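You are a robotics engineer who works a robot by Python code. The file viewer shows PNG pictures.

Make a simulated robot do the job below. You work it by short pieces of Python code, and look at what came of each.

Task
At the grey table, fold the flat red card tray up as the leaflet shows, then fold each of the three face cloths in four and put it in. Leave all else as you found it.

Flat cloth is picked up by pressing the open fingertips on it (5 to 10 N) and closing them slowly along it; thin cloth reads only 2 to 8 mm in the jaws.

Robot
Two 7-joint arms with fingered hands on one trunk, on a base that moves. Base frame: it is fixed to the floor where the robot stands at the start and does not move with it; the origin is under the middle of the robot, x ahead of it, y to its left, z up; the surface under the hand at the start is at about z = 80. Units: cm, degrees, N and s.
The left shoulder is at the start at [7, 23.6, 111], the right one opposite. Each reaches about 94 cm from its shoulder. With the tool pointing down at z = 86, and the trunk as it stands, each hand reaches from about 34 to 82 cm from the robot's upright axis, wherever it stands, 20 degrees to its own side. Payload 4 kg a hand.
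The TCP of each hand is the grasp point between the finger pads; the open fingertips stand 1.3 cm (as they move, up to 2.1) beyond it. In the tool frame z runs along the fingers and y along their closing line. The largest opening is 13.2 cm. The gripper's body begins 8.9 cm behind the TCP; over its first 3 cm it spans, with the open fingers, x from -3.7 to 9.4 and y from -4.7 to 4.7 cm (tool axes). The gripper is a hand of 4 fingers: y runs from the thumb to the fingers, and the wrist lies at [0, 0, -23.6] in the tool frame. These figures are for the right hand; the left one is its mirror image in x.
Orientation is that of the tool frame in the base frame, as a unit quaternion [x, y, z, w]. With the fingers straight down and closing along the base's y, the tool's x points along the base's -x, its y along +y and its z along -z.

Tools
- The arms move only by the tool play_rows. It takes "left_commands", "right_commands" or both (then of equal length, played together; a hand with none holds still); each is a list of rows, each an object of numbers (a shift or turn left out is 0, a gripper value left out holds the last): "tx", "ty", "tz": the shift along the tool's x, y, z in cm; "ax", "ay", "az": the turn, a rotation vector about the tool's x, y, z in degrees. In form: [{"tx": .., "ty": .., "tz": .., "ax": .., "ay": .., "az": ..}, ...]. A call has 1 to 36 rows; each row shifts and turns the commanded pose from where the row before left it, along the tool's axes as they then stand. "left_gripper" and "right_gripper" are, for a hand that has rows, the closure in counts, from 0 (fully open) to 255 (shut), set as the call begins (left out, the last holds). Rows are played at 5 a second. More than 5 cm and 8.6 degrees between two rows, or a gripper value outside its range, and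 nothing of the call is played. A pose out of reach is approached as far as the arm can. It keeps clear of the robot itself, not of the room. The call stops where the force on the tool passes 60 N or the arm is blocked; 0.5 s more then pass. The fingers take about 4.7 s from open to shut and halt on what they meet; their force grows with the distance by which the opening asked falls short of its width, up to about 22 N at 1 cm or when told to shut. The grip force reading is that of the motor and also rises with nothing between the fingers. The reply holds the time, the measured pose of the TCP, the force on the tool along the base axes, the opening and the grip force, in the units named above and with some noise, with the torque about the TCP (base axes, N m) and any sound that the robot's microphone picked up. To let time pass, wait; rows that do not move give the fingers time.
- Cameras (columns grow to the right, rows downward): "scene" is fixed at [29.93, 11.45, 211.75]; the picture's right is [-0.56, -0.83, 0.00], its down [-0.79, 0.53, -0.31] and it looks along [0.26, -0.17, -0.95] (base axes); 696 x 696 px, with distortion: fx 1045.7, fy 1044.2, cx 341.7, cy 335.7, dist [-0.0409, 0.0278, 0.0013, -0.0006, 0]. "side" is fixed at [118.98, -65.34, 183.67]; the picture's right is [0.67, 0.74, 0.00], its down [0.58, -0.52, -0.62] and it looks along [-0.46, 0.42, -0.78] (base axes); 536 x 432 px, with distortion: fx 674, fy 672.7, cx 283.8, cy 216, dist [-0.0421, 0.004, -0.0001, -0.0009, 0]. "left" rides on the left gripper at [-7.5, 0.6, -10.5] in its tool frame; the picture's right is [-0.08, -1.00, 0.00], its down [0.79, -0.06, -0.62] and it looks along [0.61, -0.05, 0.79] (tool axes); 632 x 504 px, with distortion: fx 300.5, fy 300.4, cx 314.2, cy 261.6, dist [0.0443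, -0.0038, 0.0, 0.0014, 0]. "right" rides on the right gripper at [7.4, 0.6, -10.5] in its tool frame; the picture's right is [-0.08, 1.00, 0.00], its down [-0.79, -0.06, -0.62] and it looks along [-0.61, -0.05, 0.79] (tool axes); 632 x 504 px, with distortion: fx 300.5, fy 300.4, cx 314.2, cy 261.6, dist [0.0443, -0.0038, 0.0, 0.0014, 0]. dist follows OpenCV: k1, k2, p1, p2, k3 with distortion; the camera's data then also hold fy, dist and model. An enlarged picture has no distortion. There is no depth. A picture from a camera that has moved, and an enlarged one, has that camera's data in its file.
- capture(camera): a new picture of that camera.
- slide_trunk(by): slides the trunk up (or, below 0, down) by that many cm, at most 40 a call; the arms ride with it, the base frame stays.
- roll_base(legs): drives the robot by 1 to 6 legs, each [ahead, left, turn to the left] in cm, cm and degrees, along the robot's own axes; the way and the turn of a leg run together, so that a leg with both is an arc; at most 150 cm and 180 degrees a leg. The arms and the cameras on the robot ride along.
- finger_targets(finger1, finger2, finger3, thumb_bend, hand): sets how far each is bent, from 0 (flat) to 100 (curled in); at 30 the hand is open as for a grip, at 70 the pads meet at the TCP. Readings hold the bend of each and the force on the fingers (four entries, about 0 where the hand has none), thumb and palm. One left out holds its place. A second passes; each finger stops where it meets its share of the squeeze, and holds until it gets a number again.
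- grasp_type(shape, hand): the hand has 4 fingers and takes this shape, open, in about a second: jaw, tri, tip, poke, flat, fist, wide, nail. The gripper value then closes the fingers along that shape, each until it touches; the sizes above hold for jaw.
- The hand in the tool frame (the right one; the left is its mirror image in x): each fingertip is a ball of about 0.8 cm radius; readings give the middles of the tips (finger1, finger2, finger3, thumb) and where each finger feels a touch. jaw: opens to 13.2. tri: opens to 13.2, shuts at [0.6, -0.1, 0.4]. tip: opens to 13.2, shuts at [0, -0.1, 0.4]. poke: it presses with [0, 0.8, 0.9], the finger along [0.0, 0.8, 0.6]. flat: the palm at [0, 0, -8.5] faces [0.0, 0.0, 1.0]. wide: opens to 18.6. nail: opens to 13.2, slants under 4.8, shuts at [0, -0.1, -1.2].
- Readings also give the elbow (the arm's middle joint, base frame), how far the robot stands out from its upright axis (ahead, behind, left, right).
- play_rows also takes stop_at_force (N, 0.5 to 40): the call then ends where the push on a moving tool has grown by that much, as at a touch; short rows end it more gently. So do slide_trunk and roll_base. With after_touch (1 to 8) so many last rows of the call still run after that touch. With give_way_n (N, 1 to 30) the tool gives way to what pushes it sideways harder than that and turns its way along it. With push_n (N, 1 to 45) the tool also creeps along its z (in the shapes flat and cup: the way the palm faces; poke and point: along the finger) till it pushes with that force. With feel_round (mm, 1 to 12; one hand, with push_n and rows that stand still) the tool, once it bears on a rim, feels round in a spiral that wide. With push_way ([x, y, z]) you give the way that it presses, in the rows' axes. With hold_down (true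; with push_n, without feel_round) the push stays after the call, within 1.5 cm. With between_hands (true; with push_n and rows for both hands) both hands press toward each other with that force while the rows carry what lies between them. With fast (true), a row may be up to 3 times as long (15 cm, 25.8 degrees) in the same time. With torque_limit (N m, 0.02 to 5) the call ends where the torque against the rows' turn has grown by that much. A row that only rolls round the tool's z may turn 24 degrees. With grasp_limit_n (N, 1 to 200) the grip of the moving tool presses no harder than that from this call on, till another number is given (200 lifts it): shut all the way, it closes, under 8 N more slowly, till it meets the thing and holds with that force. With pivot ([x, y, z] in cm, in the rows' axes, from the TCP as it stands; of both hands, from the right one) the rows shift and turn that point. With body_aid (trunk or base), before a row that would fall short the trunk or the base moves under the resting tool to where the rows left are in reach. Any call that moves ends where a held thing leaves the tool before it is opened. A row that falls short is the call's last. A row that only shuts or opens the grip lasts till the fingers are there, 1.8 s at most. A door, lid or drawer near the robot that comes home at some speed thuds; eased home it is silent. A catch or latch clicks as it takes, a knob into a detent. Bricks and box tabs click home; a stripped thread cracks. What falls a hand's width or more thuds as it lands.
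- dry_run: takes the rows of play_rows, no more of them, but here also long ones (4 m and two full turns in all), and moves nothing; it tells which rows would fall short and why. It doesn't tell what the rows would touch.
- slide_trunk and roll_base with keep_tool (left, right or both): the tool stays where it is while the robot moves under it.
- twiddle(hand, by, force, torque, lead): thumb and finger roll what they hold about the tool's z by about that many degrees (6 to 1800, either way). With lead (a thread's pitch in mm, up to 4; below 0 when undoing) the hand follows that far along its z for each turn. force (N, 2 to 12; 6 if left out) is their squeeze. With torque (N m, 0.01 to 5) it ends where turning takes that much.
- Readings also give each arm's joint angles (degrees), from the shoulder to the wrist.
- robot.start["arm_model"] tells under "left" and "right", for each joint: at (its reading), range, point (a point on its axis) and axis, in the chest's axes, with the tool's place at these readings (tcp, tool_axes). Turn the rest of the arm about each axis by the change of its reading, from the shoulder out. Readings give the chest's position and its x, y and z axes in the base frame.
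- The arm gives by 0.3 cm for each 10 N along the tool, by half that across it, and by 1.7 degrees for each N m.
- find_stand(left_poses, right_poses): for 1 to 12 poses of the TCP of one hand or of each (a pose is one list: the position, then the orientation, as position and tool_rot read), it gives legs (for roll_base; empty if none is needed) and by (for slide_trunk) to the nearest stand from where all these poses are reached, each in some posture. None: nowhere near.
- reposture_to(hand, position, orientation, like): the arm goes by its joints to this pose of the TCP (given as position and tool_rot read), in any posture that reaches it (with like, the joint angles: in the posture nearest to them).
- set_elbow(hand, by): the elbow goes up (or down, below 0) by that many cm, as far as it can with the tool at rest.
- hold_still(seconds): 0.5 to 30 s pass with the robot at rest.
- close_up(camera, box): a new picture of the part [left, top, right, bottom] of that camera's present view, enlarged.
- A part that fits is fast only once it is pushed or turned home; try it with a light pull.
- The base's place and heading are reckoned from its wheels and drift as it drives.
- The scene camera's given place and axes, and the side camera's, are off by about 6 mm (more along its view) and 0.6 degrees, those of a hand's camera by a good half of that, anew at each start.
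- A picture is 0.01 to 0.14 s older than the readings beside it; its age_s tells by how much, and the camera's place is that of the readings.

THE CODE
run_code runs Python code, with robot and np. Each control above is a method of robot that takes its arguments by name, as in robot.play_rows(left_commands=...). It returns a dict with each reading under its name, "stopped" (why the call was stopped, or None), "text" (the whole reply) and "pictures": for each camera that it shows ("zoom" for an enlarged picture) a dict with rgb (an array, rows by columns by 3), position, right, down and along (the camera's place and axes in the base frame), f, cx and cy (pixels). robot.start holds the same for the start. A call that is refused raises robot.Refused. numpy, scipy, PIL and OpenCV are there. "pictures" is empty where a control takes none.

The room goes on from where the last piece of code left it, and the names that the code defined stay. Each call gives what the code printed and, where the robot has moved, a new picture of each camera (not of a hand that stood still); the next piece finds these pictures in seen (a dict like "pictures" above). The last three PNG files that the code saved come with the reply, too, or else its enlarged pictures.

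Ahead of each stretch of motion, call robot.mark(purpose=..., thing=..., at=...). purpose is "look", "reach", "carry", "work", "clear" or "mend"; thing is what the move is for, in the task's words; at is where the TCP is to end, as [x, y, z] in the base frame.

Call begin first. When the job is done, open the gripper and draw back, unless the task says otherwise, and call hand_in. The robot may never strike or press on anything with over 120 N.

Request:
begin()

```text
The code runs in /workdir/runs/start0.
clock: 0.0
left_position: [44.04, 19.85, 94.28]
left_tool_rot: [0.004, 1.0, 0.0, -0.004]
left_force: [0.0, 0.0, 0.0]
left_wrist_torque: [0.0, 0.0, 0.0]
left_opening: 13.18
left_grip_force: 0.1
left_shape: jaw
left_bend: [30.0, 30.0, 30.0, 30.0]
left_finger forces: [0.0, 0.1, 0.0, 0.1, 0.0, 0.0]
left_fingertips: [[-2.32, 7.32, 0.48], [-0.01, 7.42, 0.51], [2.27, 7.34, 0.46], [-0.04, -7.6, 0.45]]
left_joint angles: [139.3, 38.7, -124.1, 122.9, -69.7, 30.9, -102.1]
left_elbow: [27.1, 43.2, 131.61]
right_position: [48.46, -27.97, 93.98]
right_tool_rot: [-0.002, 1.0, 0.002, -0.002]
right_force: [0.0, 0.0, 0.0]
right_wrist_torque: [0.0, 0.0, 0.0]
right_opening: 13.18
right_grip_force: 0.0
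right_shape: jaw
right_bend: [30.0, 30.0, 30.0, 30.0]
right_finger forces: [0.0, 0.0, 0.1, 0.0, 0.0, 0.0]
right_fingertips: [[2.34, 7.46, 0.51], [0.0, 7.44, 0.48], [-2.45, 7.41, 0.46], [0.01, -7.56, 0.33]]
right_joint angles: [140.3, 44.1, -132.5, 113.0, -73.1, 29.8, 60.0]
right_elbow: [25.6, -46.02, 130.1]
trunk travel left (down, up): [-58.9, 35.1]
robot x, y, heading: [-0.04, -0.22, 0.1]
stands out: [54.0, 29.0, 51.0, 54.0]
chest position: [0.35, -0.01, 110.93]
chest axes: [[1.0, 0.0, -0.0032], [0.0, 1.0, 0.0002], [0.0032, -0.0002, 1.0]]
at 0 s; pictures: scene, right, left, side
```

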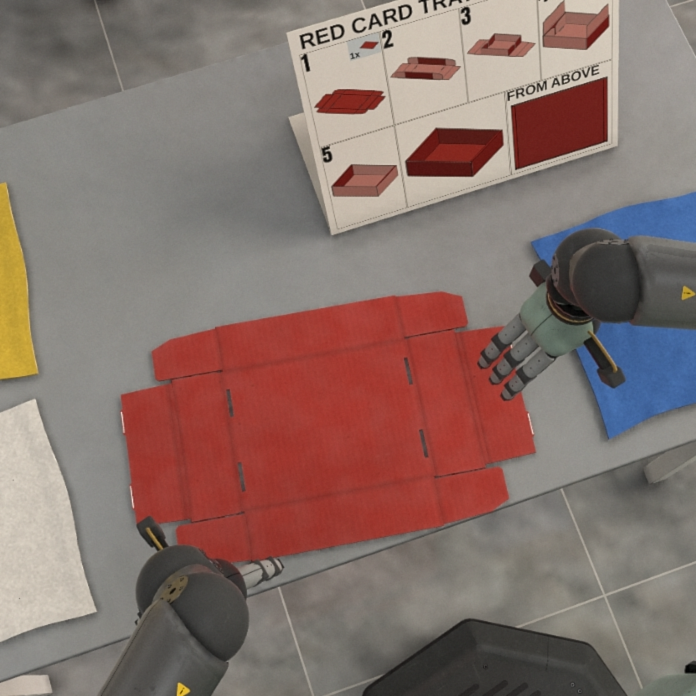

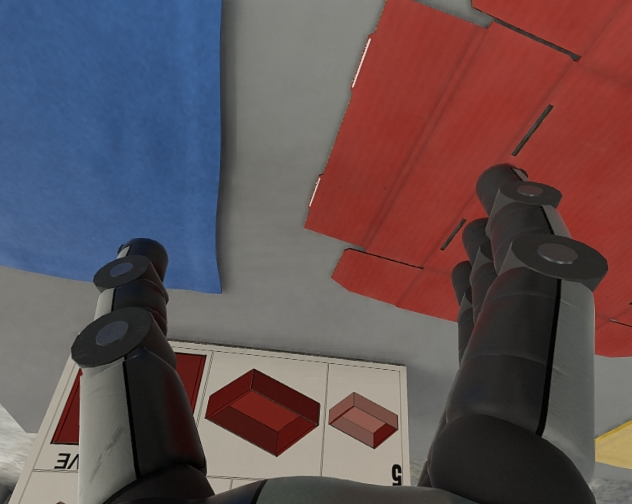

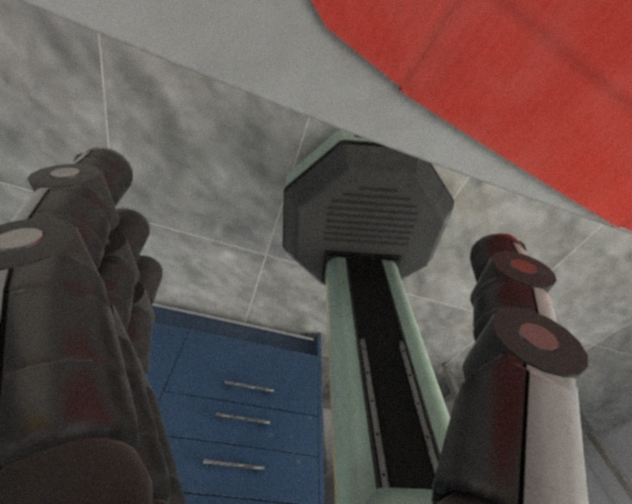

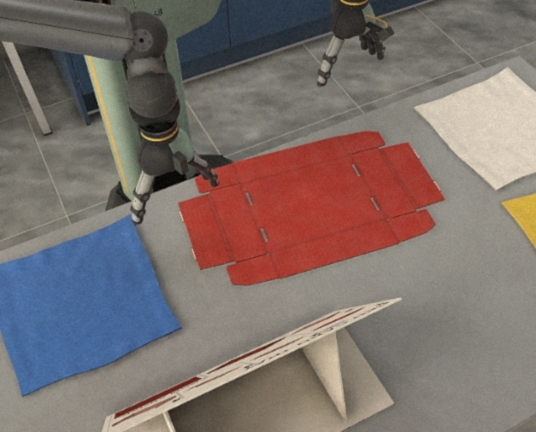

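```python
import numpy as np, cv2, json
from PIL import Image
print(robot.start.keys())
print(robot.start['arm_model'])
for k,v in robot.start['pictures'].items():
    print(k,{a:(b if a!='rgb' else b.shape) for a,b in v.items()})
r=robot.close_up(camera='scene',box=[280,0,630,240]); Image.fromarray(r['pictures']['zoom']['rgb']).save('a.png')
print({a:(b if a!='rgb' else b.shape) for a,b in r['pictures']['zoom'].items()})
r=robot.close_up(camera='scene',box=[300,20,470,130]); Image.fromarray(r['pictures']['zoom']['rgb']).save('b.png')
r=robot.close_up(camera='scene',box=[455,0,625,110]); Image.fromarray(r['pictures']['zoom']['rgb']).save('c.png')
```

```text
dict_keys(['stopped', 'text', 'clock', 'left_position', 'left_tool_rot', 'left_force', 'left_wrist_torque', 'left_opening', 'left_grip_force', 'left_shape', 'left_bend', 'left_finger forces', 'left_fingertips', 'left_joint angles', 'left_elbow', 'right_position', 'right_tool_rot', 'right_force', 'right_wrist_torque', 'right_opening', 'right_grip_force', 'right_shape', 'right_bend', 'right_finger forces', 'right_fingertips', 'right_joint angles', 'right_elbow', 'trunk travel left (down, up)', 'robot x, y, heading', 'stands out', 'chest position', 'chest axes', 'pictures', 'arm_model'])
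{'left': {'at': [139.27, 38.71, -124.07, 122.89, -69.72, 30.95, -102.09], 'range': [[-66.0, 170.0], [-23.0, 147.0], [-147.0, 147.0], [2.0, 144.0], [-84.0, 84.0], [-115.0, 115.0], [-172.0, 172.0]], 'point': [[6.65, 16.25, 0.05], [6.65, 23.58, 0.04], [11.94, 30.09, 6.22], [26.67, 43.27, 20.73], [39.52, 19.1, 14.02], [43.47, 19.91, 7.28], [43.47, 19.91, 1.78]], 'axis': [[0.0, -1.0, 0.0002], [-0.7598, 0.0001, 0.6501], [-0.5073, -0.6255, -0.5928], [0.4016, 0.437, -0.8048], [-0.84, -0.1743, -0.5138], [-0.203, 0.9792, -0.0002], [0.0005, 0.0003, 1.0]], 'slides': [False, False, False, False, False, False, False], 'tcp': [43.46, 19.91, -16.35], 'tool_axes': [[-1.0, 0.0066, 0.0005], [0.0066, 1.0, -0.0004], [-0.0005, -0.0003, -1.0]]}, 'right': {'at': [140.32, 44.05, -132.46, 112.97, -73.14, 29.81, 59.99], 'range': [[-66.0, 170.0], [-23.0, 147.0], [-147.0, 147.0], [2.0, 144.0], [-84.0, 84.0], [-115.0, 115.0], [-172.0, 172.0]], 'point': [[6.65, -16.2, 0.05], [6.65, -23.53, 0.05], [11.41, -30.77, 5.83], [25.19, -46.01, 19.22], [44.4, -26.09, 13.84], [47.81, -28.01, 7.03], [47.82, -27.99, 1.53]], 'axis': [[0.0, -1.0, 0.0002], [0.7716, -0.0001, -0.6361], [0.4571, -0.6952, 0.5547], [-0.2706, 0.4854, 0.8314], [0.7516, -0.4332, 0.4975], [0.4973, 0.8676, 0.0042], [0.0025, 0.0034, -1.0]], 'slides': [False, False, False, False, False, False, False], 'tcp': [47.87, -27.93, -16.6], 'tool_axes': [[-1.0, -0.0032, -0.0025], [-0.0032, 1.0, 0.0034], [0.0025, 0.0034, -1.0]]}}
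scene {'position': array([ 29.93,  11.45, 211.75]), 'right': array([-0.5572, -0.8304,  0.    ]), 'down': array([-0.7898,  0.5301, -0.3085]), 'along': array([ 0.2562, -0.1719, -0.9512]), 'f': 1045.7, 'cx': 341.7, 'cy': 335.7, 'fy': 1044.2, 'dist': array([-0.0409,  0.0278,  0.0013, -0.0006,  0.    ]), 'model': 'radial', 'age_s': 0.072, 'rgb': (696, 696, 3)}
right {'position': array([ 41.03, -27.39, 104.49]), 'right': array([0.0733, 0.9973, 0.003 ]), 'down': array([ 0.7868, -0.0597,  0.6144]), 'along': array([ 0.6129, -0.0427, -0.789 ]), 'f': 300.5, 'cx': 314.2, 'cy': 261.6, 'fy': 300.4, 'dist': array([ 0.0443, -0.0038,  0.    ,  0.0014,  0.    ]), 'model': 'radial', 'age_s': 0.049, 'rgb': (504, 632, 3)}
left {'position': array([ 51.6 ,  20.39, 104.71]), 'right': array([ 0.0716, -0.9974, -0.    ]), 'down': array([-0.7818, -0.0561,  0.6209]), 'along': array([-0.6194, -0.0445, -0.7839]), 'f': 300.5, 'cx': 314.2, 'cy': 261.6, 'fy': 300.4, 'dist': array([ 0.0443, -0.0038,  0.    ,  0.0014,  0.    ]), 'model': 'radial', 'age_s': 0.046, 'rgb': (504, 632, 3)}
side {'position': array([118.98, -65.34, 183.67]), 'right': array([0.6716, 0.7409, 0.    ]), 'down': array([ 0.5785, -0.5243, -0.6248]), 'along': array([-0.4629,  0.4196, -0.7808]), 'f': 674.0, 'cx': 283.8, 'cy': 216.0, 'fy': 672.7, 'dist': array([-0.0421,  0.004 , -0.0001, -0.0009,  0.    ]), 'model': 'radial', 'age_s': 0.084, 'rgb': (432, 536, 3)}
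{'position': array([ 29.93,  11.45, 211.75]), 'right': array([-0.5572, -0.8304,  0.    ]), 'down': array([-0.7898,  0.5301, -0.3085]), 'along': array([ 0.2562, -0.1719, -0.9512]), 'f': 2064.5, 'cx': 122.2, 'cy': 723.1, 'age_s': 0.072, 'rgb': (696, 696, 3)}
at 0 s; pictures: a.png, b.png, c.png
```

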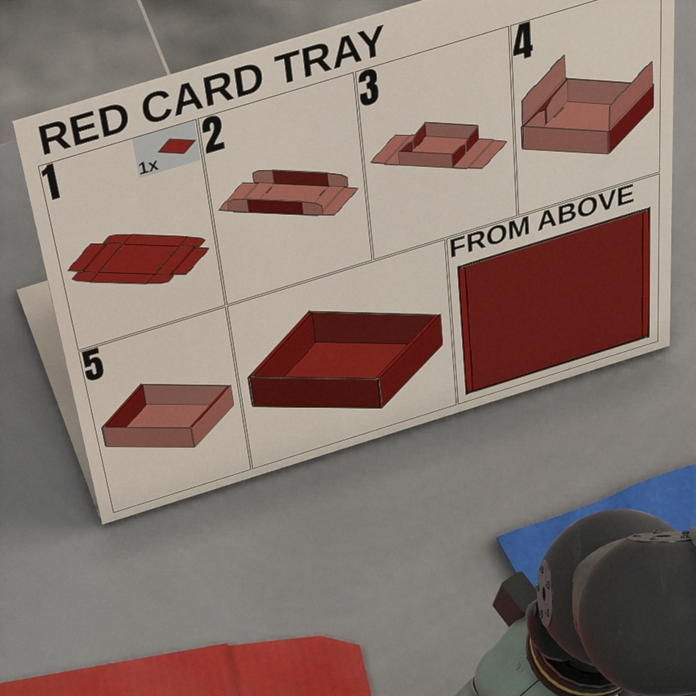

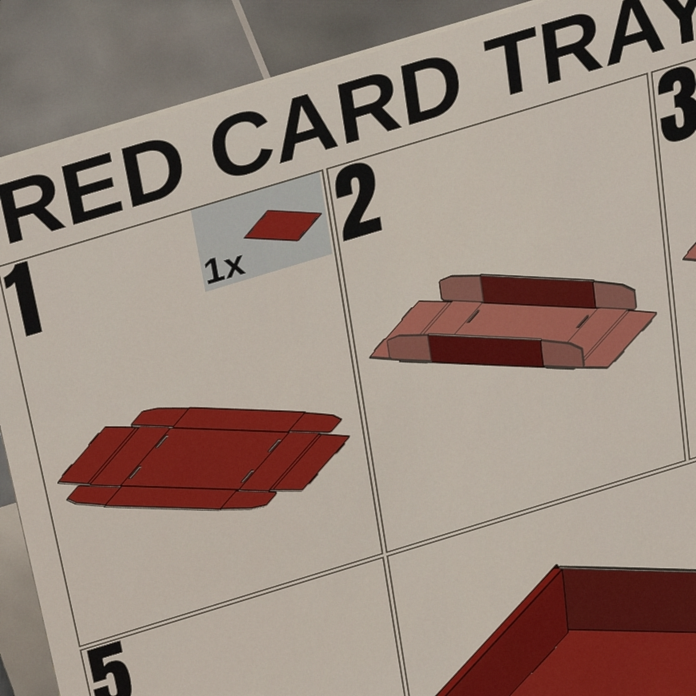

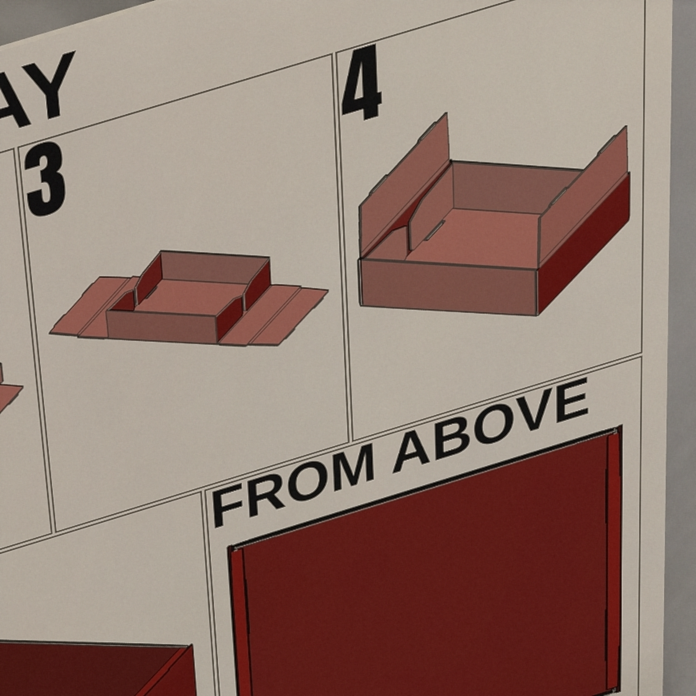

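```python
from scipy.spatial.transform import Rotation as Rot
def ray(p,u,v):
    fy=p.get('fy',p['f'])
    if 'dist' in p:
        K=np.array([[p['f'],0,p['cx']],[0,fy,p['cy']],[0,0,1]])
        x,y=cv2.undistortPoints(np.array([[[u,v]]],float),K,np.array(p['dist'],float))[0,0]
    else:
        x,y=(u-p['cx'])/p['f'],(v-p['cy'])/fy
    d=np.array(p['along'])+x*np.array(p['right'])+y*np.array(p['down'])
    return np.array(p['position'],float),d/np.linalg.norm(d)
def onz(p,u,v,z=80):
    o,d=ray(p,u,v); return o+d*(z-o[2])/d[2]
def proj(p,P):
    P=np.atleast_2d(np.array(P,float))-p['position']
    x=P@p['right'];y=P@p['down'];z=P@p['along']
    x=x/z;y=y/z
    if 'dist' in p:
        k1,k2,p1,p2,k3=p['dist'];r2=x*x+y*y
        s=1+k1*r2+k2*r2**2+k3*r2**3
        x,y=x*s+2*p1*x*y+p2*(r2+2*x*x),y*s+p1*(r2+2*y*y)+2*p2*x*y
    return np.c_[p['f']*x+p['cx'],p.get('fy',p['f'])*y+p['cy']]
def tri(obs):
    A=np.zeros((3,3));b=np.zeros(3)
    for p,u,v in obs:
        o,d=ray(p,u,v);M=np.eye(3)-np.outer(d,d);A+=M;b+=M@o
    X=np.linalg.solve(A,b)
    return X,[float(np.linalg.norm(np.cross(X-ray(p,u,v)[0],ray(p,u,v)[1]))) for p,u,v in obs]
def zoom(cam,box,name=None):
    p=robot.close_up(camera=cam,box=[int(b) for b in box])['pictures']['zoom']
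    if name: Image.fromarray(p['rgb']).save(name)
    return p
def ortho(p,x0,x1,y0,y1,z=80,s=10,name=None,grid=10):
    # image up = +x, left = +y
    H=int((x1-x0)*s);W=int((y1-y0)*s)
    xs=x1-(np.arange(H)+.5)/s; ys=y1-(np.arange(W)+.5)/s
    X,Y=np.meshgrid(xs,ys,indexing='ij')
    uv=proj(p,np.c_[X.ravel(),Y.ravel(),np.full(X.size,z)]).astype(np.float32)
    im=cv2.remap(p['rgb'],uv[:,0].reshape(H,W),uv[:,1].reshape(H,W),cv2.INTER_CUBIC)
    if grid:
        for x in np.arange(np.ceil(x0/grid)*grid,x1,grid):
            r=int((x1-x)*s);im[r:r+1,::3]=(255,255,255);cv2.putText(im,str(int(x)),(2,r-2),0,.4,(255,255,0),1)
        for y in np.arange(np.ceil(y0/grid)*grid,y1,grid):
            c=int((y1-y)*s);im[::3,c:c+1]=(255,255,255);cv2.putText(im,str(int(y)),(c+2,12),0,.4,(255,255,0),1)
    if name: Image.fromarray(im).save(name)
    return im
S0=robot.start['pictures']
ortho(S0['scene'],10,120,-80,80,s=7,name='a.png')
ortho(S0['side'],10,120,-80,80,s=7,name='b.png')
z1=zoom('scene',[100,200,560,660],'c.png')
```

```text
at 0 s; pictures: a.png, b.png, c.png
```

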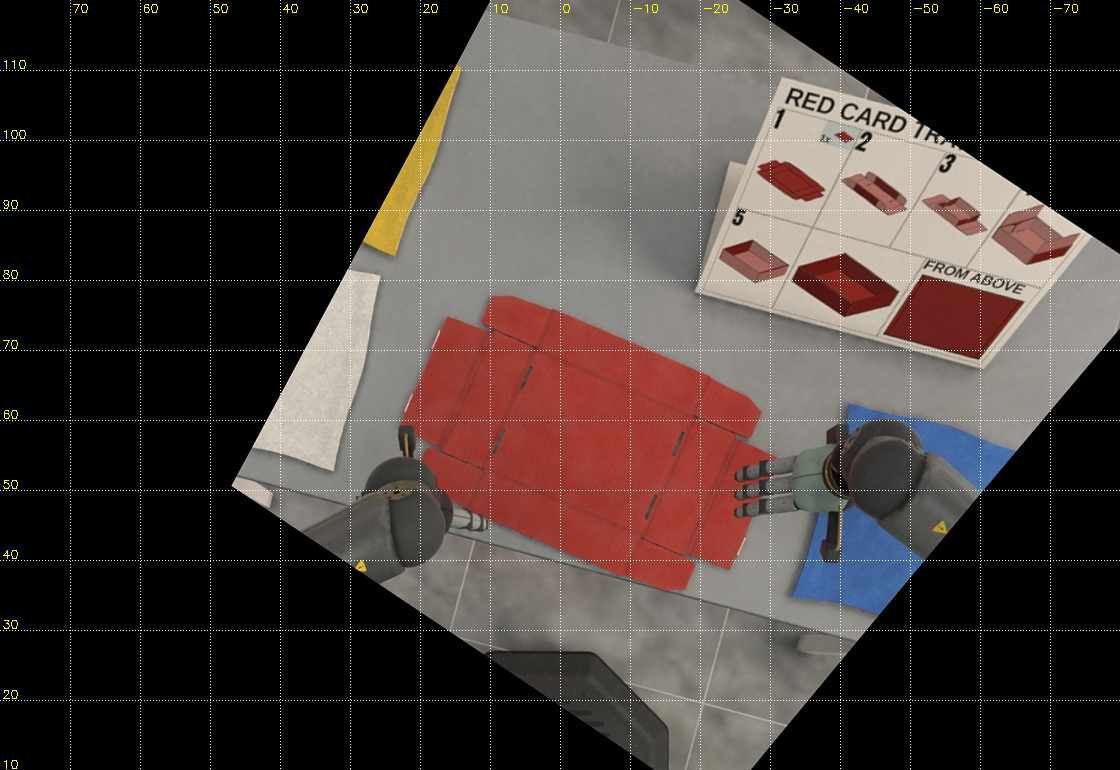

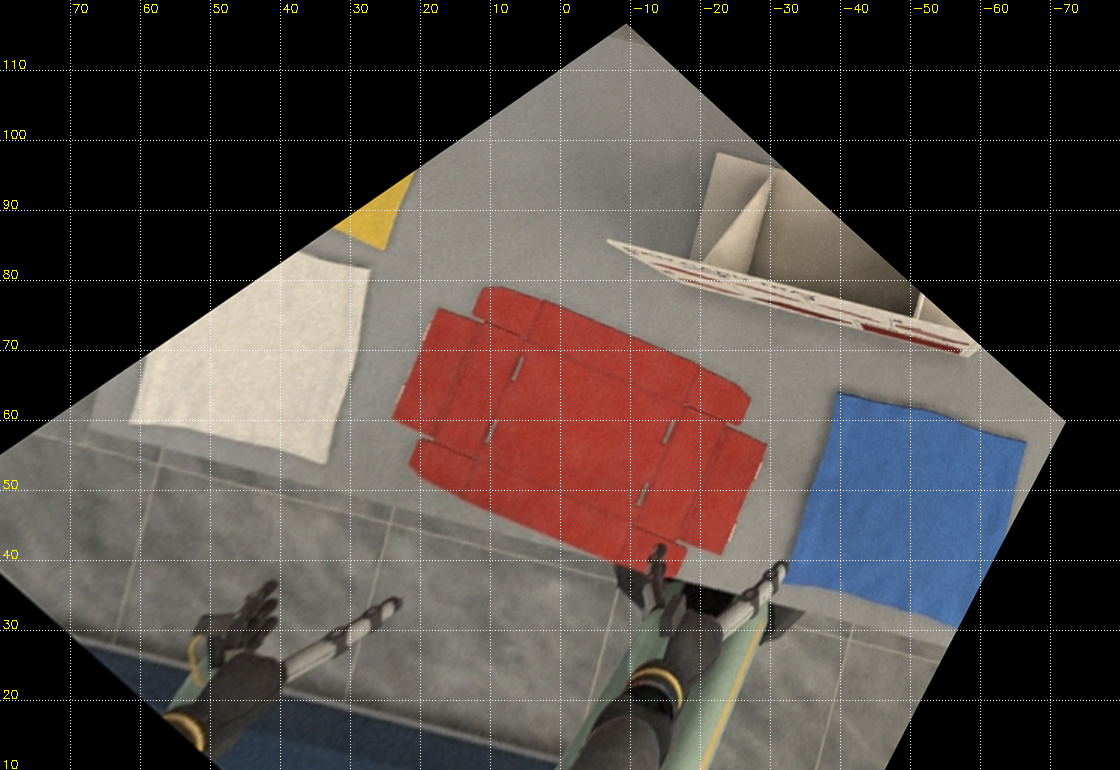

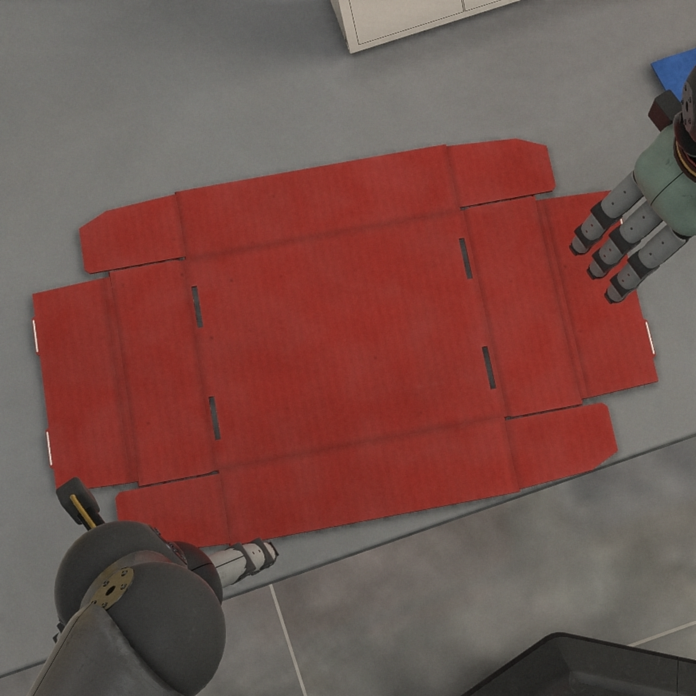

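```python
zA=zoom('scene',[110,310,290,490],'a.png')
zB=zoom('scene',[370,280,550,460],'b.png')
zC=zoom('scene',[370,400,530,560],'c.png')
```

```text
at 0 s; pictures: a.png, b.png, c.png
```

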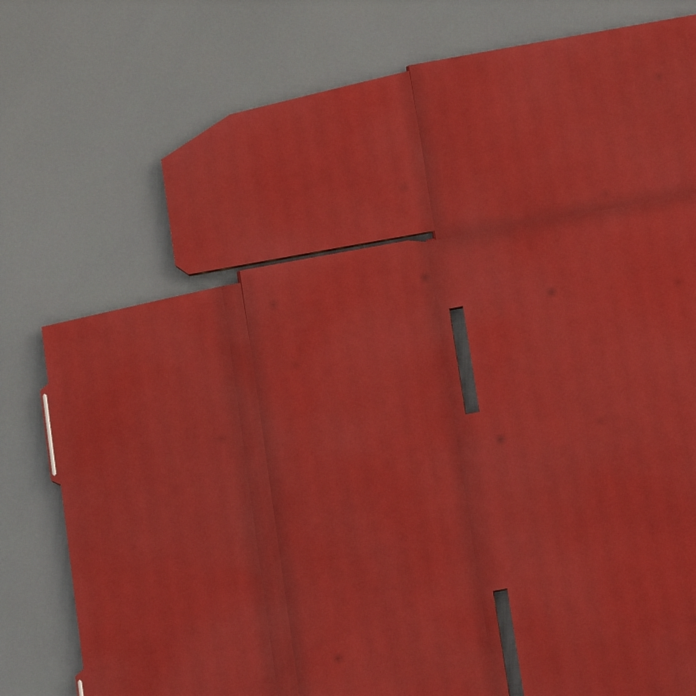

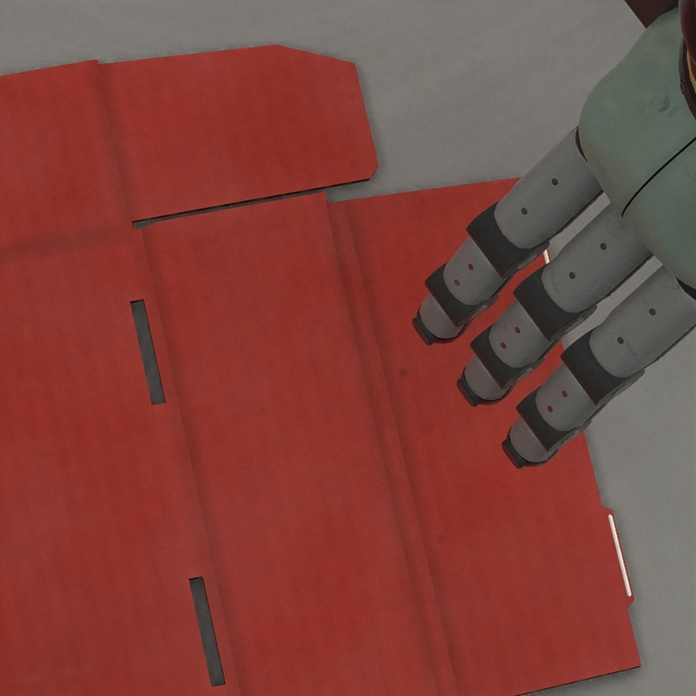

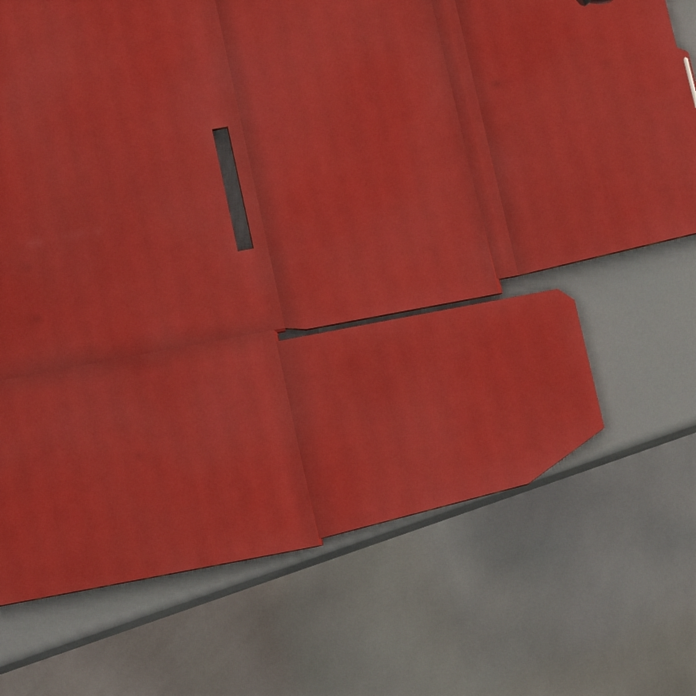

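```python
zR=zoom('right',[280,0,632,352],'a.png')
zL=zoom('left',[280,0,632,352],'b.png')
zS=zoom('side',[165,70,455,360],'c.png')
```

```text
at 0 s; pictures: a.png, b.png, c.png
```

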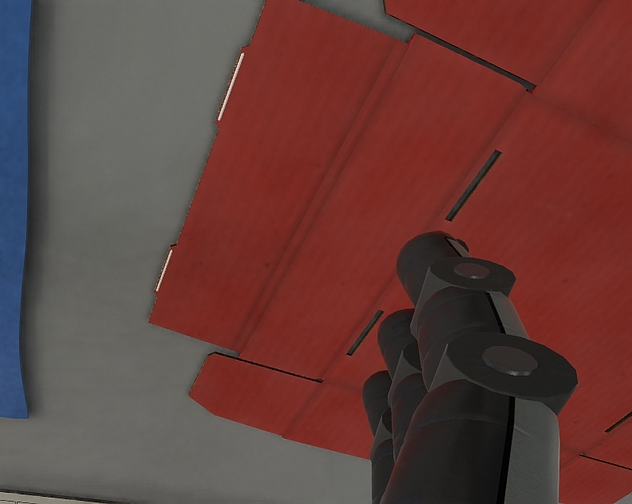

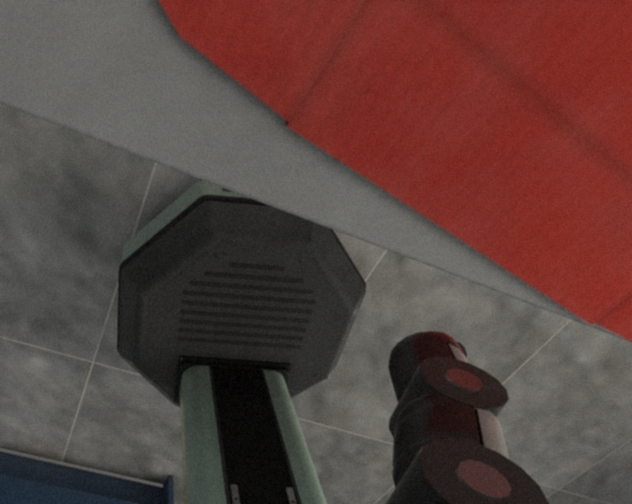

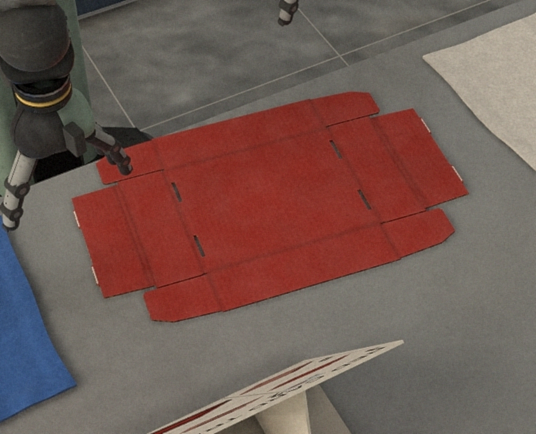

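```python
np.set_printoptions(precision=2,suppress=True,linewidth=150)
pts={'slotFL0':[(zA,457,308),(zS,370,209)],'slotFL1':[(zA,472,412),(zS,360,189)],'slotNL0':[(zA,501,590),(zS,341,159)],
'wallFL':[(zA,408,66),(zS,399,259)],'baseFL':[(zA,435,238),(zS,381,224),(zR,581,454)],'endFL':[(zA,240,271),(zS,427,210)],'innFL':[(zA,42,327),(zS,469,194)],
'earFL':[(zA,162,160)],'earFL2':[(zA,175,266)],
'wallFR':[(zB,97,60),(zR,282,437),(zS,222,312)],'baseFR':[(zB,133,226),(zR,322,381),(zS,208,273)],'slotFR0':[(zB,137,300),(zR,350,354),(zS,203,256)],'slotFR1':[(zB,158,403),(zR,381,311),(zS,195,235)],
'slotNR0':[(zB,196,577),(zR,449,219),(zS,179,201)],'slotNR1':[(zB,218,685),(zR,499,152),(zS,174,183)],'endFR':[(zB,326,193),(zR,239,355)],'innNR':[(zB,640,666),(zS,72,198)],'innFR':[(zR,149,322),(zS,104,297)],
'earFR':[(zB,356,63),(zR,189,395)],'baseNR':[(zC,277,331),(zR,535,88)],'wallNR':[(zC,322,545),(zL,593,323)],'endNR':[(zC,501,294),(zR,413,34)],'earNR':[(zC,604,428)],'earNR2':[(zC,574,299)],'wallNL':[(zL,287,124),(zS,310,100)]}
for k,o in pts.items():
    print(k,[onz(*a,z=80.2)[:2] for a in o], tri(o) if len(o)>1 else '')
```

```text
slotFL0 [array([67.45,  4.07]), array([69.12,  5.32])] (array([68.31,  4.76, 79.81]), [1.0185970195758112, 1.0185970195758096])
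slotFL1 [array([64.12,  5.55]), array([65.83,  6.9 ])] (array([64.98,  6.29, 79.82]), [1.0643901807058909, 1.0643901807058753])
slotNL0 [array([58.47,  7.96]), array([60.3 ,  8.94])] (array([59.32,  8.64, 79.51]), [0.9813784292585852, 0.9813784292585844])
wallFL [array([75.7 ,  0.91]), array([77.25,  1.98])] (array([76.53,  1.5 , 79.79]), [0.9104968985710632, 0.910496898571066])
baseFL [array([69.95,  3.38]), array([71.83,  4.52]), array([70.98,  4.84])] (array([70.83,  4.18, 80.13]), [1.1488141259843883, 1.0380975883942138, 0.4818693641681082])
endFL [array([72.65,  9.48]), array([74.34, 10.82])] (array([73.56, 10.2 , 79.84]), [1.0475636341636567, 1.0475636341636478])
innFL [array([74.68, 16.03]), array([76.31, 17.15])] (array([75.57, 16.69, 79.73]), [0.9388505544757727, 0.9388505544757748])
earFL [array([77.51,  9.67])] 
earFL2 [array([74.02, 11.22])] 
wallFR [array([ 66.09, -21.43]), array([ 67.08, -19.85]), array([ 68.04, -20.24])] (array([ 67.  , -20.47,  80.03]), [1.327964082074336, 0.6444444250549115, 0.9556172337668766])
baseFR [array([ 60.43, -19.  ]), array([ 61.54, -17.53]), array([ 62.46, -17.62])] (array([ 61.39, -18.02,  80.11]), [1.3738764736508744, 0.4963242354549848, 1.0795712339264734])
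slotFR0 [array([ 58.18, -17.6 ]), array([ 59.29, -15.98]), array([ 60.02, -16.32])] (array([ 59.04, -16.64,  80.25]), [1.2882945737184717, 0.5765744705289562, 0.9940208776782621])
slotFR1 [array([ 54.8, -16.1]), array([ 56.05, -14.65]), array([ 56.76, -14.84])] (array([ 55.75, -15.21,  80.24]), [1.3075906150655847, 0.4970745848813352, 1.0238240356650987])
slotNR0 [array([ 49.17, -13.7 ]), array([ 50.41, -12.23]), array([ 50.96, -12.65])] (array([ 50.08, -12.92,  80.34]), [1.1985408360707095, 0.5322999824127024, 0.9050193037082583])
slotNR1 [array([ 45.78, -12.2 ]), array([ 47.14, -10.81]), array([ 48.08, -11.09])] (array([ 46.88, -11.34,  80.09]), [1.4010160868735606, 0.5453091635687507, 1.0661576009548661])
endFR [array([ 57.7, -25.2]), array([ 58.81, -23.49])] (array([ 56.89, -24.15,  83.14]), [0.27898074060044975, 0.27898074060045785])
innNR [array([ 38.51, -24.18]), array([ 40.89, -22.97])] (array([ 39.32, -23.45,  79.32]), [1.2064352517219374, 1.2064352517219321])
innFR [array([ 55.75, -29.34]), array([ 56.51, -29.64])] (array([ 56.13, -29.41,  79.56]), [0.015405801171076528, 0.015405801171072831])
earFR [array([ 60.99, -28.84]), array([ 62.14, -27.01])] (array([ 60.05, -27.49,  83.04]), [0.5186785736386977, 0.5186785736387136])
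baseNR [array([ 43.27, -11.57]), array([ 44.46, -10.2 ])] (array([ 43.67, -11.33,  81.77]), [0.5569564981738929, 0.5569564981738785])
wallNR [array([37.48, -9.05]), array([38.32, -8.65])] (array([37.75, -9.29, 79.52]), [0.26088738488931956, 0.26088738488931545])
endNR [array([ 40.5 , -17.67]), array([ 42.  , -16.43])] (array([ 41.15, -17.26,  81.88]), [0.7807085625259985, 0.7807085625260054])
earNR [array([ 35.66, -17.82])] 
earNR2 [array([ 39.19, -19.36])] 
wallNL [array([48.17, 14.07]), array([49.22, 13.98])] (array([48.5 , 14.18, 79.78]), [0.42892518446992967, 0.42892518446990974])
at 0 s; pictures: none, as the robot has not moved
```

```python
z=zoom('scene',[465,330,545,410],'a.png')
z=zoom('right',[285,190,405,310],'b.png')
z=zoom('side',[205,235,295,305],'c.png')
```

```text
at 0 s; pictures: a.png, b.png, c.png
```

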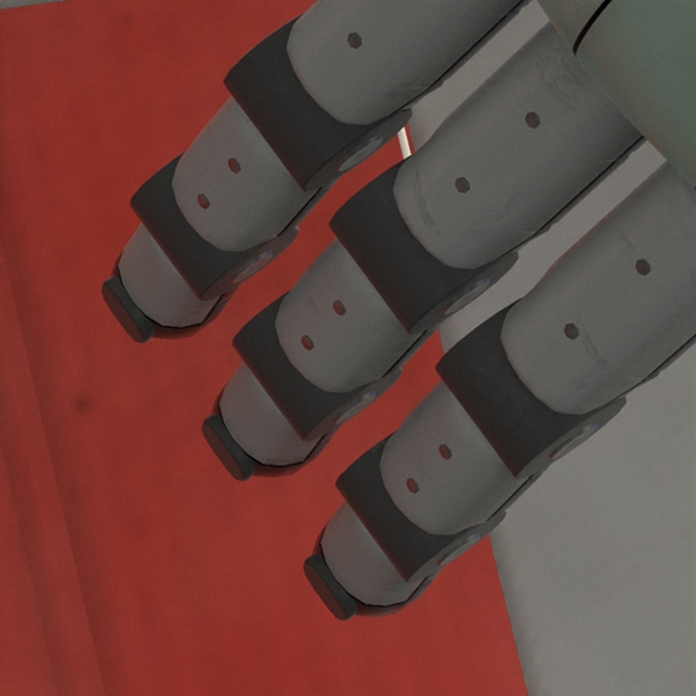

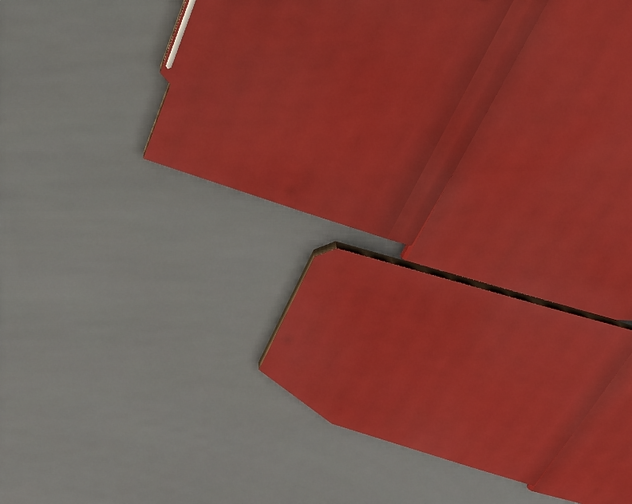

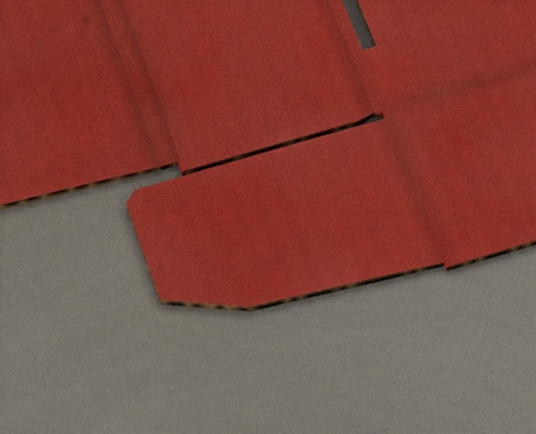

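```python
z=zoom('right',[450,140,560,240],'a.png')
z=zoom('left',[320,20,440,120],'b.png')
z=zoom('side',[110,140,230,240],'c.png')
```

```text
at 0 s; pictures: a.png, b.png, c.png
```

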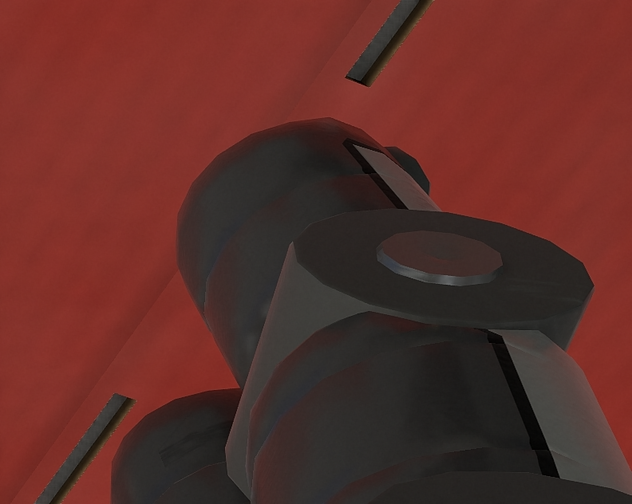

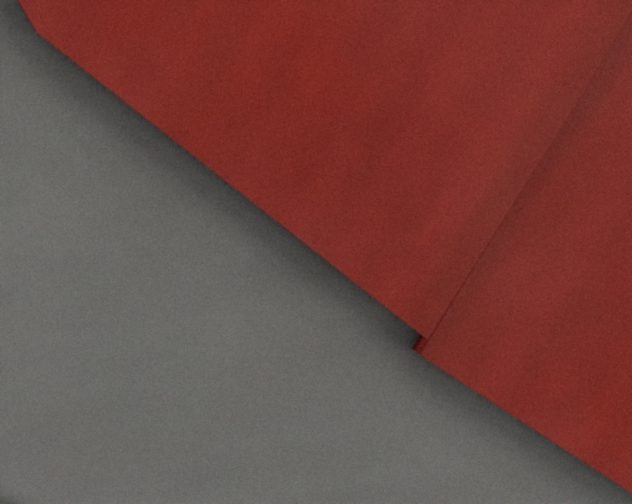

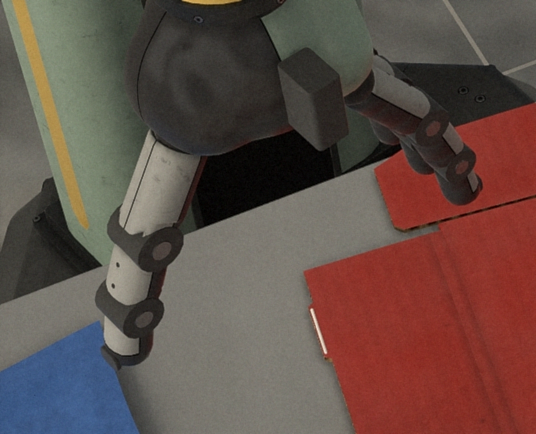

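```python
import time
t=time.time()
def zoomat(cam,P,k=6,name=None,base=None):
    p=base or robot.capture(camera=cam)['pictures'][cam]
    H,W=p['rgb'].shape[:2]
    u,v=proj(p,P)[0]; w,h=W/k,H/k
    l=np.clip(u-w/2,0,W-w);t=np.clip(v-h/2,0,H-h)
    return zoom(cam,[l,t,l+w,t+h],name)
guess={k:onz(*o[0],z=80.2) for k,o in pts.items()}
off={'scene':np.zeros(3),'side':np.array([1.85,1.2,0]),'right':np.array([1.1,1.5,0])}
guess['innFR']=np.array([54.6,-30.9,80.2]);guess['wallNL']=np.array([47.3,13.2,80.2])
keys=['slotFL0','slotNR1','slotFR0','wallFL','wallFR','earFL','earFR','innFL','innFR','endFL','endFR','innNR']
Z={}
for cam in ['scene','side','right']:
    tiles=[]
    for k in keys:
        P=guess[k]+off[cam]
        p=zoomat(cam,P,base=S0[cam]);u,v=proj(p,P)[0]
        u0,v0=int(u)-100,int(v)-100
        im=np.array(Image.fromarray(p['rgb']).crop((u0,v0,u0+200,v0+200)))
        im=cv2.resize(im,(300,300),interpolation=cv2.INTER_CUBIC)
        cv2.putText(im,k,(2,14),0,.5,(255,255,0),1)
        Z[cam,k]=(p,u0,v0);tiles.append(im)
    Image.fromarray(np.vstack([np.hstack(tiles[i:i+4]) for i in (0,4,8)])).save(cam+'.png')
print(time.time()-t)
```

```text
16.89981746673584
at 0 s; pictures: scene.png, side.png, right.png
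```

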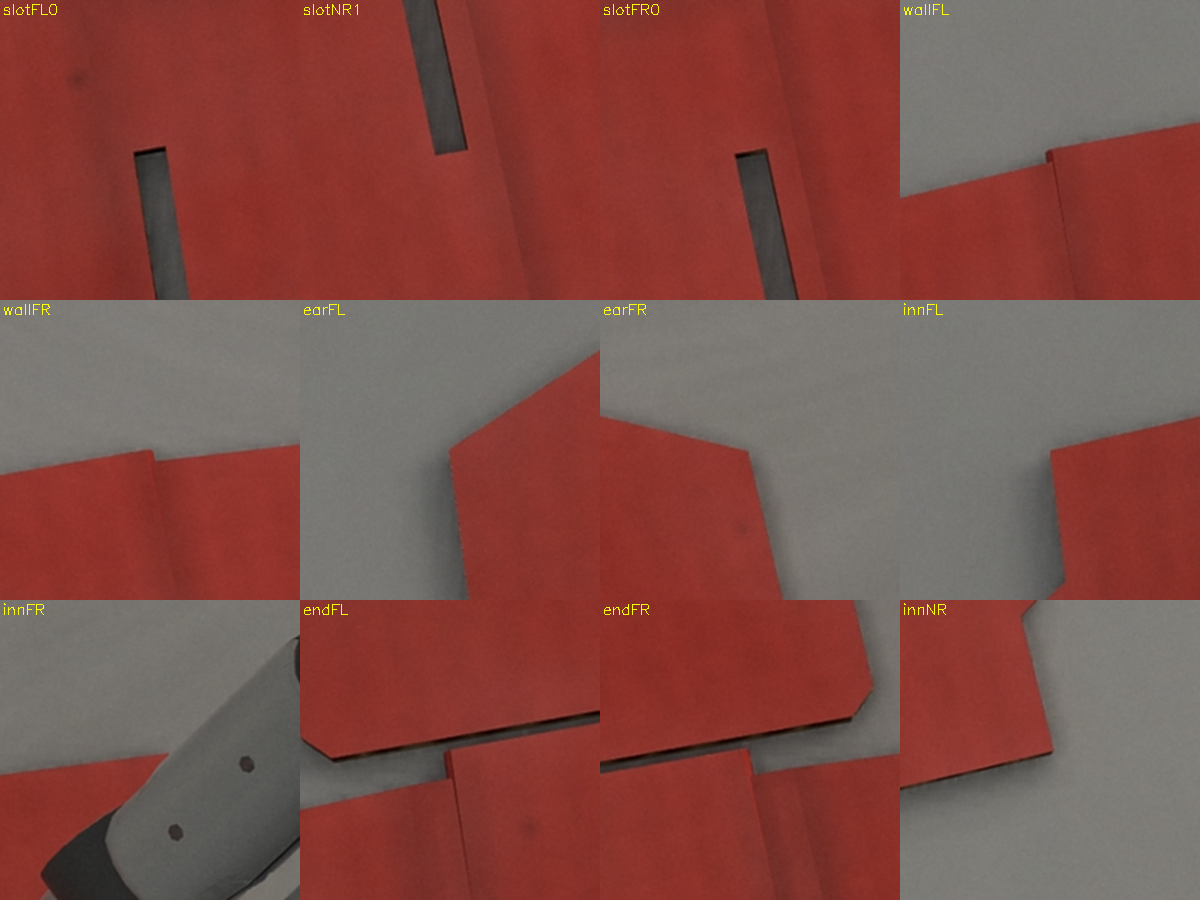

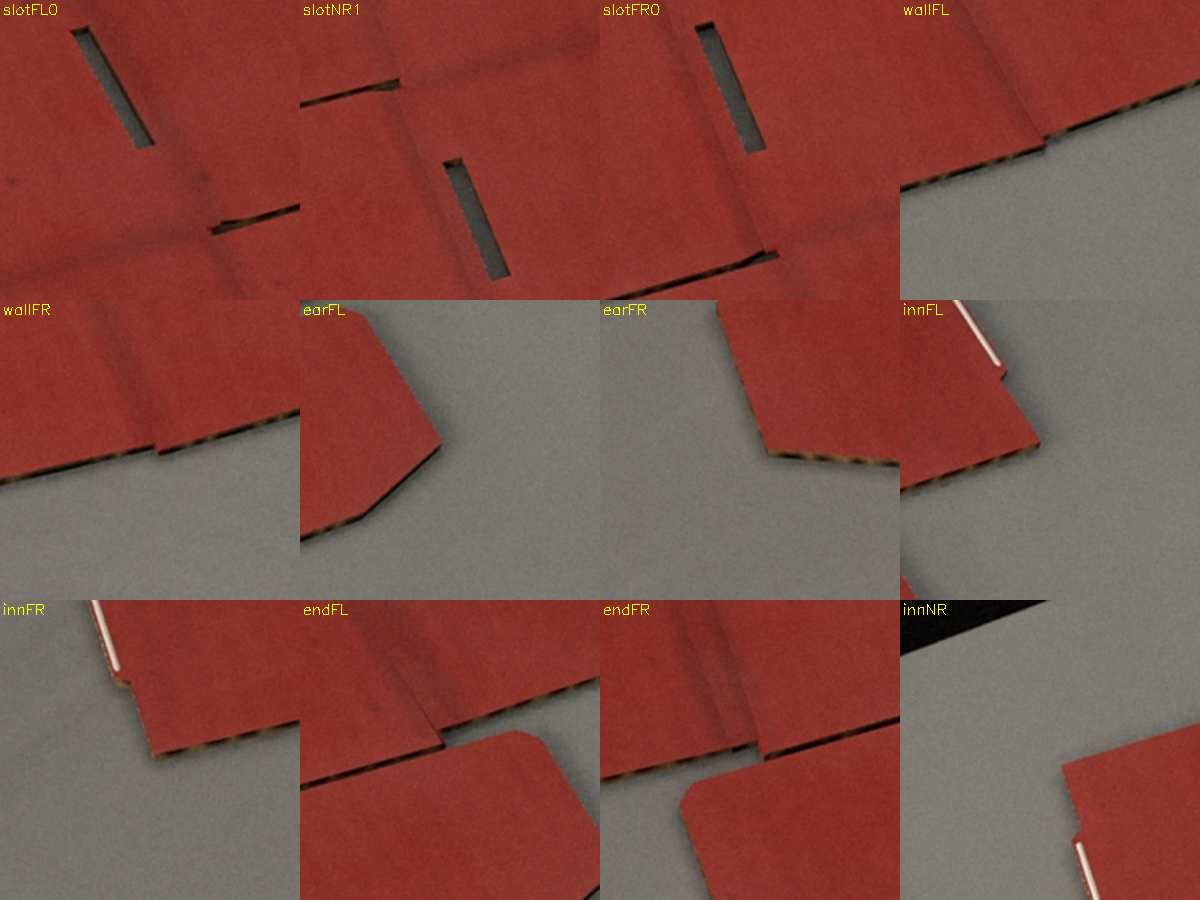

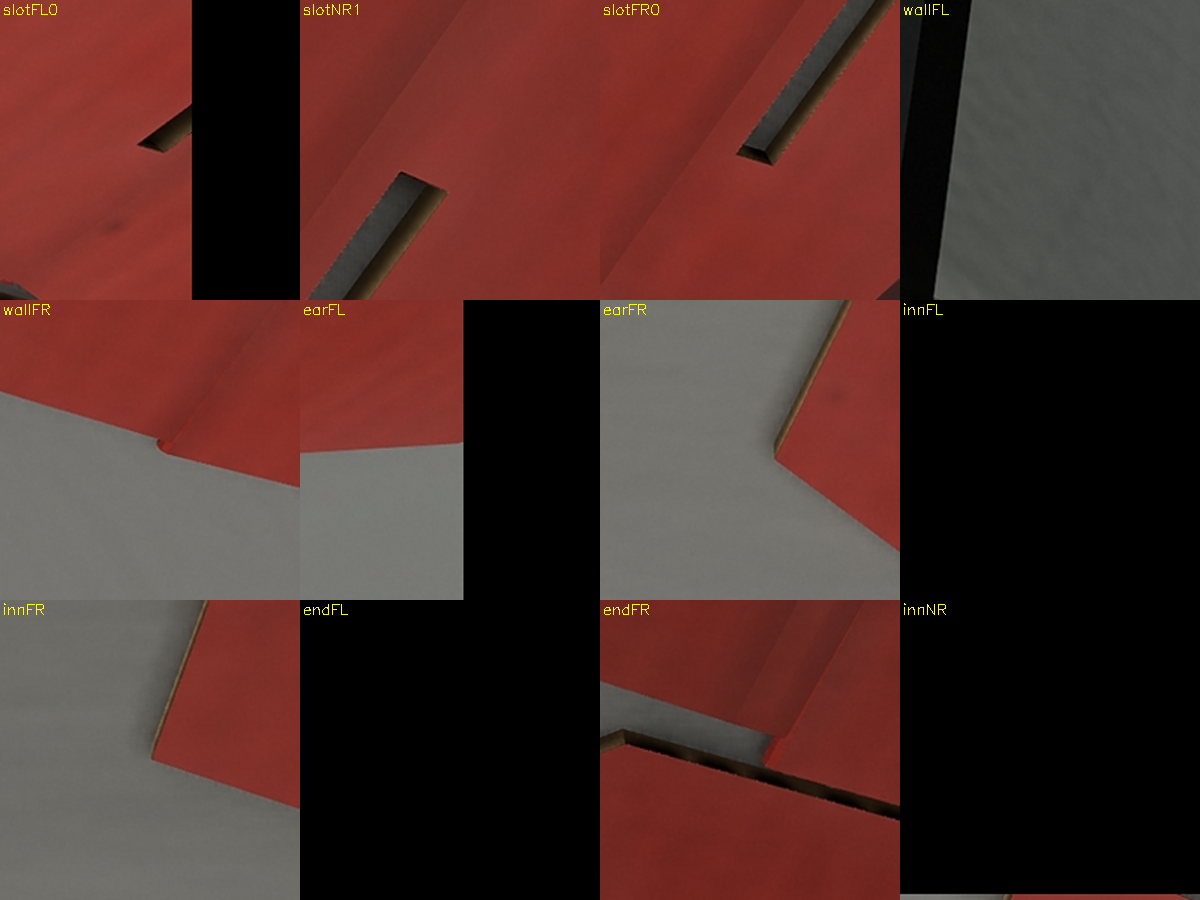

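```python
from scipy.optimize import least_squares
def T(cam,k,x,y):
    p,u0,v0=Z[cam,k];i=keys.index(k)
    return (cam,p,u0+(x-300*(i%4))/1.5,v0+(y-300*(i//4))/1.5)
OB={
'slotFL0':[T('scene','slotFL0',150,149),T('side','slotFL0',146,146),T('right','slotFL0',150,148)],
'slotNR1':[T('scene','slotNR1',451,152),T('side','slotNR1',452,160),T('right','slotNR1',424,181)],
'slotFR0':[T('scene','slotFR0',750,151),T('side','slotFR0',757,151),T('right','slotFR0',755,159)],
'slotFL1':[('scene',zA,472,412),T('side','slotFL0',79,28)],
'slotFR1':[('scene',zB,158,403),T('side','slotFR0',705,23)],
'slotNR0':[('scene',zB,196,577),T('side','slotNR1',501,277)],
'wallFL':[T('scene','wallFL',1051,150),T('side','wallFL',1044,145)],
'wallFR':[T('scene','wallFR',151,450),T('side','wallFR',159,450),T('right','wallFR',167,453)],
'earFL':[T('scene','earFL',449,451),T('side','earFL',441,441)],
'earFR':[T('scene','earFR',748,451),T('side','earFR',768,450),T('right','earFR',777,460)],
'earFR2':[T('scene','endFR',852,715),T('side','endFR',694,783),T('right','endFR',624,742)],
'innFL':[T('scene','innFL',1051,450),T('side','innFL',1040,441)],
'innFR':[T('side','innFR',155,753),T('right','innFR',153,759)],
'endFL':[T('scene','endFL',450,750),T('side','endFL',443,742)],
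'endFR':[T('scene','endFR',746,748),T('side','endFR',764,754),T('right','endFR',776,766)],
'innNR':[T('scene','innNR',1052,750),T('side','innNR',1063,765)],
}
cams=['scene','side','right'];names=list(OB)
def adj(p,x):
    q=dict(p);R=Rot.from_rotvec(x[3:6]).as_matrix()
    q['position']=p['position']+x[:3]
    for a in('right','down','along'):q[a]=R@p[a]
    return q
def res(x):
    r=[]
    for i,n in enumerate(names):
        P=x[18+3*i:21+3*i]
        for cam,p,u,v in OB[n]:
            j=cams.index(cam);o,d=ray(adj(p,x[6*j:6*j+6]),u,v)
            r+=list(np.cross(P-o,d)/0.03)
        if n.startswith('slot'): r.append((P[2]-x[-1])/0.01)
    for j,(a,b) in enumerate([(0.5,.5),(0.5,.5),(.3,.35)]):
        r+=list(x[6*j:6*j+3]/a)+list(np.degrees(x[6*j+3:6*j+6])/b)
    r.append((x[-1]-80.25)/0.5)
    return np.array(r)
x0=np.r_[np.zeros(18),np.concatenate([tri([o[1:] for o in OB[n]])[0] for n in names]),80.2]
sol=least_squares(res,x0);x=sol.x
print(sol.cost)
for j,c in enumerate(cams):print(c,x[6*j:6*j+3],np.degrees(x[6*j+3:6*j+6]))
for i,n in enumerate(names):print(n,x[18+3*i:21+3*i])
CAL={'scene':x[:6].copy(),'side':x[6:12].copy()}
```

```text
9.987134150872512
scene [ 0.32  0.06 -0.57] [ 0.53 -0.33  0.39]
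side [0.15 0.13 0.57] [-0.21  0.29 -0.12]
right [-0.17 -0.07  0.08] [-0.01  0.18 -0.16]
slotFL0 [68.55  5.62 80.01]
slotNR1 [ 46.95 -10.75  80.01]
slotFR0 [ 59.35 -16.04  80.01]
slotFL1 [65.16  7.07 80.01]
slotFR1 [ 55.97 -14.56  80.01]
slotNR0 [ 50.34 -12.2   80.01]
wallFL [76.8   2.49 79.94]
wallFR [ 67.29 -19.82  79.96]
earFL [78.56 11.29 80.  ]
earFR [ 62.24 -27.16  79.97]
earFR2 [ 58.54 -25.16  79.96]
innFL [75.71 17.61 80.04]
innFR [ 55.68 -29.5   80.03]
endFL [73.7  11.06 80.03]
endFR [ 58.98 -23.55  79.98]
innNR [ 39.81 -22.71  79.97]
at 0 s; pictures: none, as the robot has not moved
```

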